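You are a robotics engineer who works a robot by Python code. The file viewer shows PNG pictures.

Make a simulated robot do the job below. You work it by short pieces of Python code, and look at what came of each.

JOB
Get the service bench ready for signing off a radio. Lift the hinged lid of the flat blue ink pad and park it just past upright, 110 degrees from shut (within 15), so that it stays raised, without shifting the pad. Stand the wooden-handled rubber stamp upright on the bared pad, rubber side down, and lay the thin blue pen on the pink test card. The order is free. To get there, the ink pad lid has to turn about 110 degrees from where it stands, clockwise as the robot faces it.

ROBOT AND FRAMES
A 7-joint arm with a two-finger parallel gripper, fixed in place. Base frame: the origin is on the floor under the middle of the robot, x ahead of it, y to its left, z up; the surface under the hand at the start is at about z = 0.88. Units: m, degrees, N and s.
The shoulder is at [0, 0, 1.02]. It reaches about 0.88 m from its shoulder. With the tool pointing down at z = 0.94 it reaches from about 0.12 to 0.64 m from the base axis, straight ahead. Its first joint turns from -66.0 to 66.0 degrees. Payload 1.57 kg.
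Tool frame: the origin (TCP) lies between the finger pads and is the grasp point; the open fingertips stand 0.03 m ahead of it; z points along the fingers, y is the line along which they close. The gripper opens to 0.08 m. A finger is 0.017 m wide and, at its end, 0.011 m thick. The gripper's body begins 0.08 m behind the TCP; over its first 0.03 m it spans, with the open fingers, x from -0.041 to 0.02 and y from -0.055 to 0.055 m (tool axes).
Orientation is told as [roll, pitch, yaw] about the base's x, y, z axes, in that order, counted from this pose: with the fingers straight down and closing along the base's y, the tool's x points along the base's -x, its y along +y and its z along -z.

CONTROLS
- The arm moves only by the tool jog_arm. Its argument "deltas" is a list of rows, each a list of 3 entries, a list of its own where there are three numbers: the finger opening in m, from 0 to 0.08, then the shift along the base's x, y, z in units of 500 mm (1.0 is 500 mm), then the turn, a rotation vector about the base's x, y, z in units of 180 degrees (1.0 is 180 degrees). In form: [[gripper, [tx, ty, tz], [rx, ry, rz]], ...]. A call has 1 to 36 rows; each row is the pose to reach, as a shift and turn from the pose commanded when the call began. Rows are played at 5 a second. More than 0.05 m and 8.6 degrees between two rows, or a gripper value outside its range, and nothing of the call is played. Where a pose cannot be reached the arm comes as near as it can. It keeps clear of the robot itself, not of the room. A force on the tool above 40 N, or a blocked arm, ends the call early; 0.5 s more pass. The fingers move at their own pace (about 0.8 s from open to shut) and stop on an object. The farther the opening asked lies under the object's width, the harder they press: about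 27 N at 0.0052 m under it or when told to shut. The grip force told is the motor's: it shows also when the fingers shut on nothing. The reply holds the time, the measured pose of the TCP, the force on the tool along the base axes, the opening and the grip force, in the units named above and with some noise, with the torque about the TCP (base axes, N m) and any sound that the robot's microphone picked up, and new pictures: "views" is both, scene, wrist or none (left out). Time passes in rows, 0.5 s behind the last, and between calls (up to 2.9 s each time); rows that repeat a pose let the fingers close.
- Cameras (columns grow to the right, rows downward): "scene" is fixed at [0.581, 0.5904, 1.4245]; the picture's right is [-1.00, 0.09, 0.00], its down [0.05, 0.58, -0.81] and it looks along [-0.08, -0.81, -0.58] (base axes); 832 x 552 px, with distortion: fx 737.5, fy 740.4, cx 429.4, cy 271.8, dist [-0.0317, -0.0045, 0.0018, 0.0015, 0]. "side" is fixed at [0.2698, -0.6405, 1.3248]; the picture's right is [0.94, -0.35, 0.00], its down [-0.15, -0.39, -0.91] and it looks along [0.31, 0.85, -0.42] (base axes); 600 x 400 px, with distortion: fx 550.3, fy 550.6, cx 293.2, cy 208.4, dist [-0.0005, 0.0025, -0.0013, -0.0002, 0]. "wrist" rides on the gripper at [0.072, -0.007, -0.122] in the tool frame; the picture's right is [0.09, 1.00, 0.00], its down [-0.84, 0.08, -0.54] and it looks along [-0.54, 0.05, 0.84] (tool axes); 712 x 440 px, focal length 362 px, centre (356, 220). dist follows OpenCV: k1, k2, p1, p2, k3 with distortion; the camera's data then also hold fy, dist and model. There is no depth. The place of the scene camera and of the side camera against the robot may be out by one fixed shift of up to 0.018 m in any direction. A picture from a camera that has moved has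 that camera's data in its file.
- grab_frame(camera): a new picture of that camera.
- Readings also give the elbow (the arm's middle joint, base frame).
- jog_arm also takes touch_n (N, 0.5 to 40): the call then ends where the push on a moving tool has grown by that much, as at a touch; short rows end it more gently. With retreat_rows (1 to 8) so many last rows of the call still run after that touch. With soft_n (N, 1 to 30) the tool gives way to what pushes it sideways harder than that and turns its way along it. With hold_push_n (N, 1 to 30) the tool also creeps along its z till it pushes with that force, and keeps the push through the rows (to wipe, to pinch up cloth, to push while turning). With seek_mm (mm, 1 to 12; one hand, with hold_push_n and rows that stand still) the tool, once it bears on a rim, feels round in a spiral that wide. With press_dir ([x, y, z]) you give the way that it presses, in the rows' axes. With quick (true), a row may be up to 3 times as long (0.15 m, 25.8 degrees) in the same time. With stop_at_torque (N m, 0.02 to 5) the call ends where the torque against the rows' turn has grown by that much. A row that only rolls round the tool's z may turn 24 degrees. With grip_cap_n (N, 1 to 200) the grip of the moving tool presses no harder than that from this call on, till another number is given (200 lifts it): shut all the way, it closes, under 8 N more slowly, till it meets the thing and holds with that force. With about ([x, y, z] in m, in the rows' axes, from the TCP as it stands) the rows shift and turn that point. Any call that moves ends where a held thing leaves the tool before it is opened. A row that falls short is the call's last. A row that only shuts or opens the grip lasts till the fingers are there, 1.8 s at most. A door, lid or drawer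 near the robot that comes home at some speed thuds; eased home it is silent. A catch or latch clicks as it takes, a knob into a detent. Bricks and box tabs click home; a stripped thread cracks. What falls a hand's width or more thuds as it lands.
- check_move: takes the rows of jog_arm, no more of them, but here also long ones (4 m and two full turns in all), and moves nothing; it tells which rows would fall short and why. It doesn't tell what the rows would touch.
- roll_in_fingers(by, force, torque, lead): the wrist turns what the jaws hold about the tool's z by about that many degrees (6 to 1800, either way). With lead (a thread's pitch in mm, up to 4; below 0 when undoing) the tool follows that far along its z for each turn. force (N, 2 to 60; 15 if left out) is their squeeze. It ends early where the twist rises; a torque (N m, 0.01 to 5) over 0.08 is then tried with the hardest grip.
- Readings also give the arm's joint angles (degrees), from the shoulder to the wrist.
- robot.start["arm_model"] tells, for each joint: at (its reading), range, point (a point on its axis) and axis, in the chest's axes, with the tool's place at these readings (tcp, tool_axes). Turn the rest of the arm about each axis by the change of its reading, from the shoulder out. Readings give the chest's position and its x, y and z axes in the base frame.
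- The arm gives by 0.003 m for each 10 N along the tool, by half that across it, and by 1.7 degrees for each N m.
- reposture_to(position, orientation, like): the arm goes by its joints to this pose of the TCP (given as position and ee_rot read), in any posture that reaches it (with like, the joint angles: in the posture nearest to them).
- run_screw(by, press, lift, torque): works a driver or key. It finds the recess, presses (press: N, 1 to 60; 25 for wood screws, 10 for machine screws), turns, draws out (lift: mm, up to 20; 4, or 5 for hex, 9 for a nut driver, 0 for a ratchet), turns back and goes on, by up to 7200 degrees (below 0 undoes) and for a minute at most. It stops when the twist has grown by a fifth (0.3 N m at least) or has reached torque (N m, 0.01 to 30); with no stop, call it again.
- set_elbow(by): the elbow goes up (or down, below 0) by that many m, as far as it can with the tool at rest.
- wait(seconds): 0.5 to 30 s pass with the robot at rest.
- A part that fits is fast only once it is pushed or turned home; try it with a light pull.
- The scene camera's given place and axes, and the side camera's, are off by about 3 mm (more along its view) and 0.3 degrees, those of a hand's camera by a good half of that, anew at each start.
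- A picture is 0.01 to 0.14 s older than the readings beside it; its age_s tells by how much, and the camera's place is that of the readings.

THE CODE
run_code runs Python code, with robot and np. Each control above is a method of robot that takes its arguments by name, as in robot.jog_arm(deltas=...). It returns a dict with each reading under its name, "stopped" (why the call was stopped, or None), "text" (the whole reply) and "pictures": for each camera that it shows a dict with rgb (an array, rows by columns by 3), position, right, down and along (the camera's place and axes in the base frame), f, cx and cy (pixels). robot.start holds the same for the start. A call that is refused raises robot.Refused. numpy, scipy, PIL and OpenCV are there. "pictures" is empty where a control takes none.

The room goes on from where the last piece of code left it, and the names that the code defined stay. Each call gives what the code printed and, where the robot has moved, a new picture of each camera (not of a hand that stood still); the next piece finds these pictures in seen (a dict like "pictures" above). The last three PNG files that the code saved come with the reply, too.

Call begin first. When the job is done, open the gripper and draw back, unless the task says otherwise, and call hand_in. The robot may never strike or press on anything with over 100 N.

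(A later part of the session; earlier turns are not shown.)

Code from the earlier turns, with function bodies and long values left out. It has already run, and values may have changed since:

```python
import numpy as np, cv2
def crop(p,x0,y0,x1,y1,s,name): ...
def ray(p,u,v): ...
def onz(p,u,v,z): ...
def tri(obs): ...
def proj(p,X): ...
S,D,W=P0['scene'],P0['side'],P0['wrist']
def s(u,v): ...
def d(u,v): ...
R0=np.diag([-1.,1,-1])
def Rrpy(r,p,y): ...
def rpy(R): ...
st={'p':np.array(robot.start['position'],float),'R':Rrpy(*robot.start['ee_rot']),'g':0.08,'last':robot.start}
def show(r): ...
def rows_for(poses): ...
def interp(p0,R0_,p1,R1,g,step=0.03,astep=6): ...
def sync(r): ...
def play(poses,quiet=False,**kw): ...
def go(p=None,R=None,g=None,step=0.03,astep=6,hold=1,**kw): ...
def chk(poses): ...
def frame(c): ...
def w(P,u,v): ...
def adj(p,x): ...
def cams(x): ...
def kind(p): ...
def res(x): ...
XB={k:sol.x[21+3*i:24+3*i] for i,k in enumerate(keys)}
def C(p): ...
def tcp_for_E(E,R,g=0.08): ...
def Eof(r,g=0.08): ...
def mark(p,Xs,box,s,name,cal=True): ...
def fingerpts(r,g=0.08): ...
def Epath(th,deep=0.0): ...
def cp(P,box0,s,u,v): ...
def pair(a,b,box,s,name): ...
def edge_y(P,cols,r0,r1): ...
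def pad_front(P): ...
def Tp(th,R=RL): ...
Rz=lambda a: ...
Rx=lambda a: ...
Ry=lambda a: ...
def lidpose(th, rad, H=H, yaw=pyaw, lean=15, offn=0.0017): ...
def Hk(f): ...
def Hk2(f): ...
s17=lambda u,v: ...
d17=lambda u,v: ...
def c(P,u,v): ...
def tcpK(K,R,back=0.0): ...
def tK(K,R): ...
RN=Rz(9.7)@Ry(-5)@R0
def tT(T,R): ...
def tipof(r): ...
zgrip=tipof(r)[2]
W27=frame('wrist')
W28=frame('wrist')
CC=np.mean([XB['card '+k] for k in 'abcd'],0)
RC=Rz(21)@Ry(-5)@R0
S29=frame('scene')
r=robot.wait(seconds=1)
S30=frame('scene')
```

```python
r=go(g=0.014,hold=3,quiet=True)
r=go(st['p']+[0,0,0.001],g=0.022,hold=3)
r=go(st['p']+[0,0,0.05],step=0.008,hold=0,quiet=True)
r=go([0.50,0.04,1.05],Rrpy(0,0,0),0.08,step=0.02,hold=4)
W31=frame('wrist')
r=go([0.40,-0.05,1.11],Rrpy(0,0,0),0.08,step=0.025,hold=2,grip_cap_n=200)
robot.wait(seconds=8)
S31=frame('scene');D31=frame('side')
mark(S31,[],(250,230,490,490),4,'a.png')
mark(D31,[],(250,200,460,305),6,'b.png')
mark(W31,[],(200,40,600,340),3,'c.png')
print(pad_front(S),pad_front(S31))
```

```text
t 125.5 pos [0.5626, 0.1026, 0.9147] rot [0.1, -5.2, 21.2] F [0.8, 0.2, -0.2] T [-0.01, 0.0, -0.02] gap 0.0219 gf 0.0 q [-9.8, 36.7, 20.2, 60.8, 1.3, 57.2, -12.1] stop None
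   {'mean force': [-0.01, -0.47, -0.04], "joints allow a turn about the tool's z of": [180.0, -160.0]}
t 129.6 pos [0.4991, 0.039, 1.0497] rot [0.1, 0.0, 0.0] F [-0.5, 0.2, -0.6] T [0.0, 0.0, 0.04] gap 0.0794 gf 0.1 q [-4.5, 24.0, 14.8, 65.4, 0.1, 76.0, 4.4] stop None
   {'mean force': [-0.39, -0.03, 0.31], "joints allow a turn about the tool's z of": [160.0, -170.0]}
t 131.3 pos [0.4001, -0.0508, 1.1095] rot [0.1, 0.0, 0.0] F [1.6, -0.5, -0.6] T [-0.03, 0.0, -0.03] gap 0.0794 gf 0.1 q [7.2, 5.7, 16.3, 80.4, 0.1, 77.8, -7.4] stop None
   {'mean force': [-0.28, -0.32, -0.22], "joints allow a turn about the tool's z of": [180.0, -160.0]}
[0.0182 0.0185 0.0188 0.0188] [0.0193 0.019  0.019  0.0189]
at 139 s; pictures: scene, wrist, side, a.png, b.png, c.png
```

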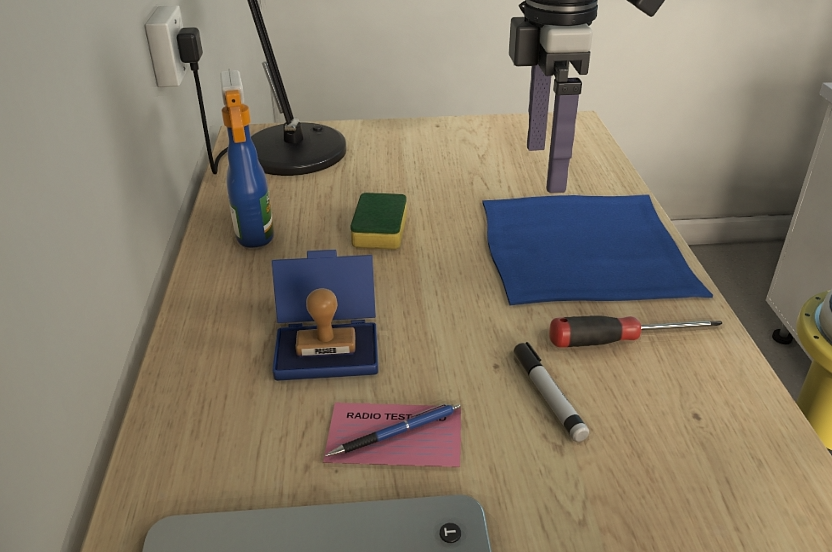

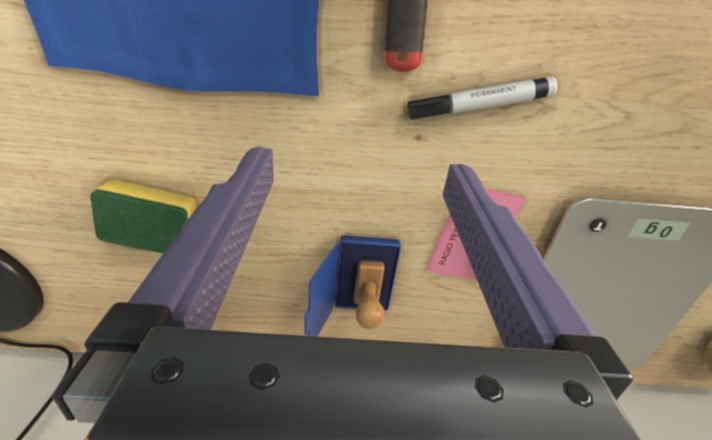

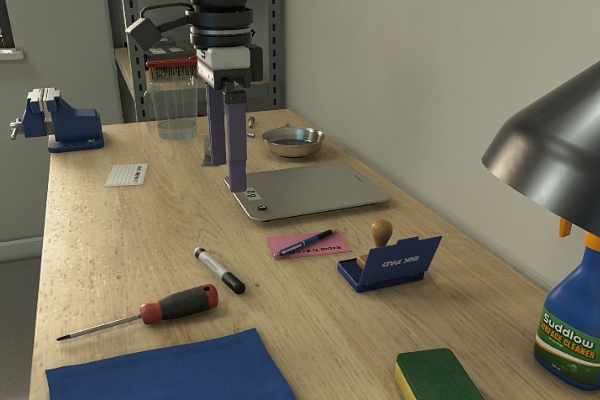

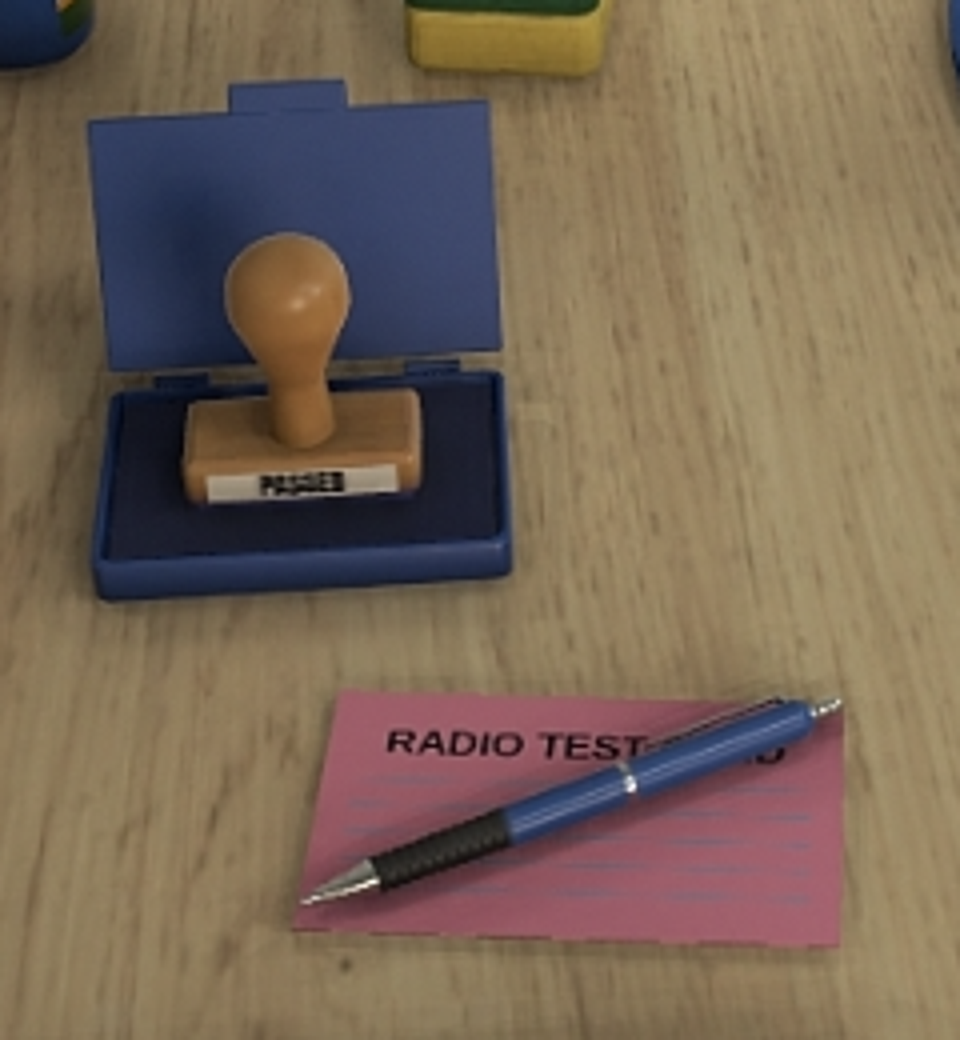

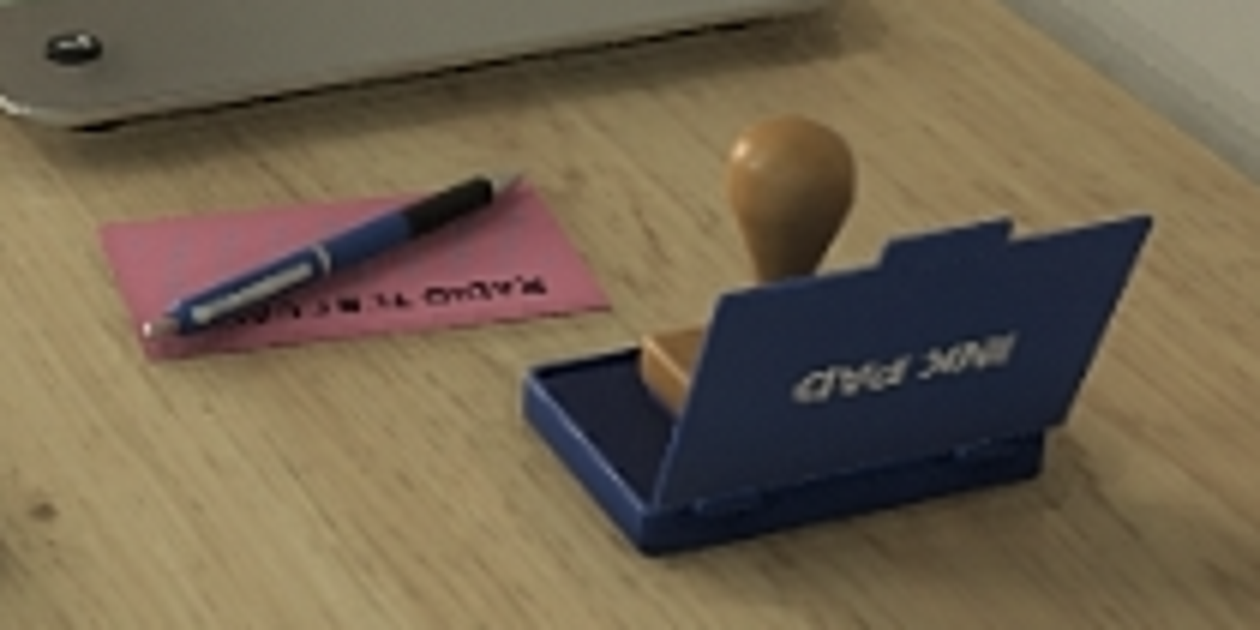

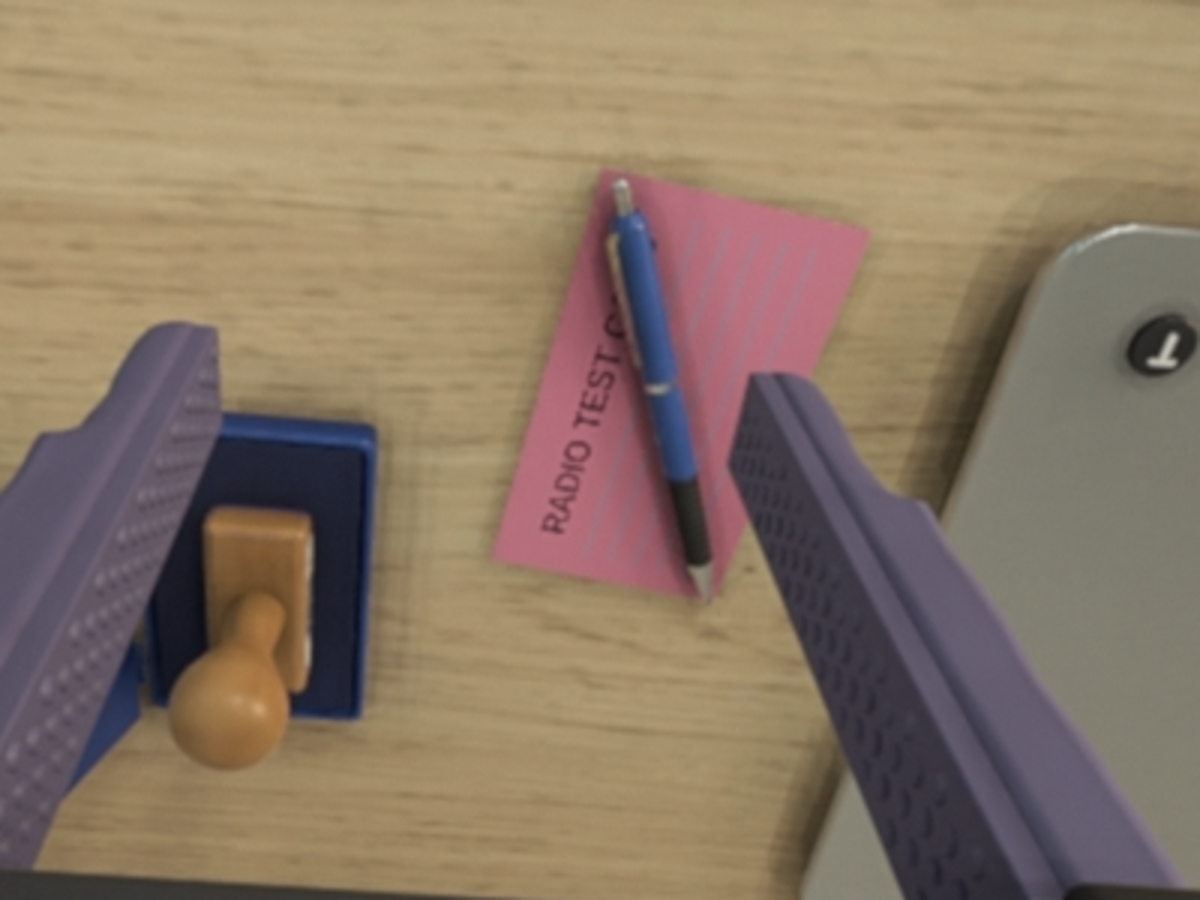

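Request:
hand_in()

```text
Handed in.
```

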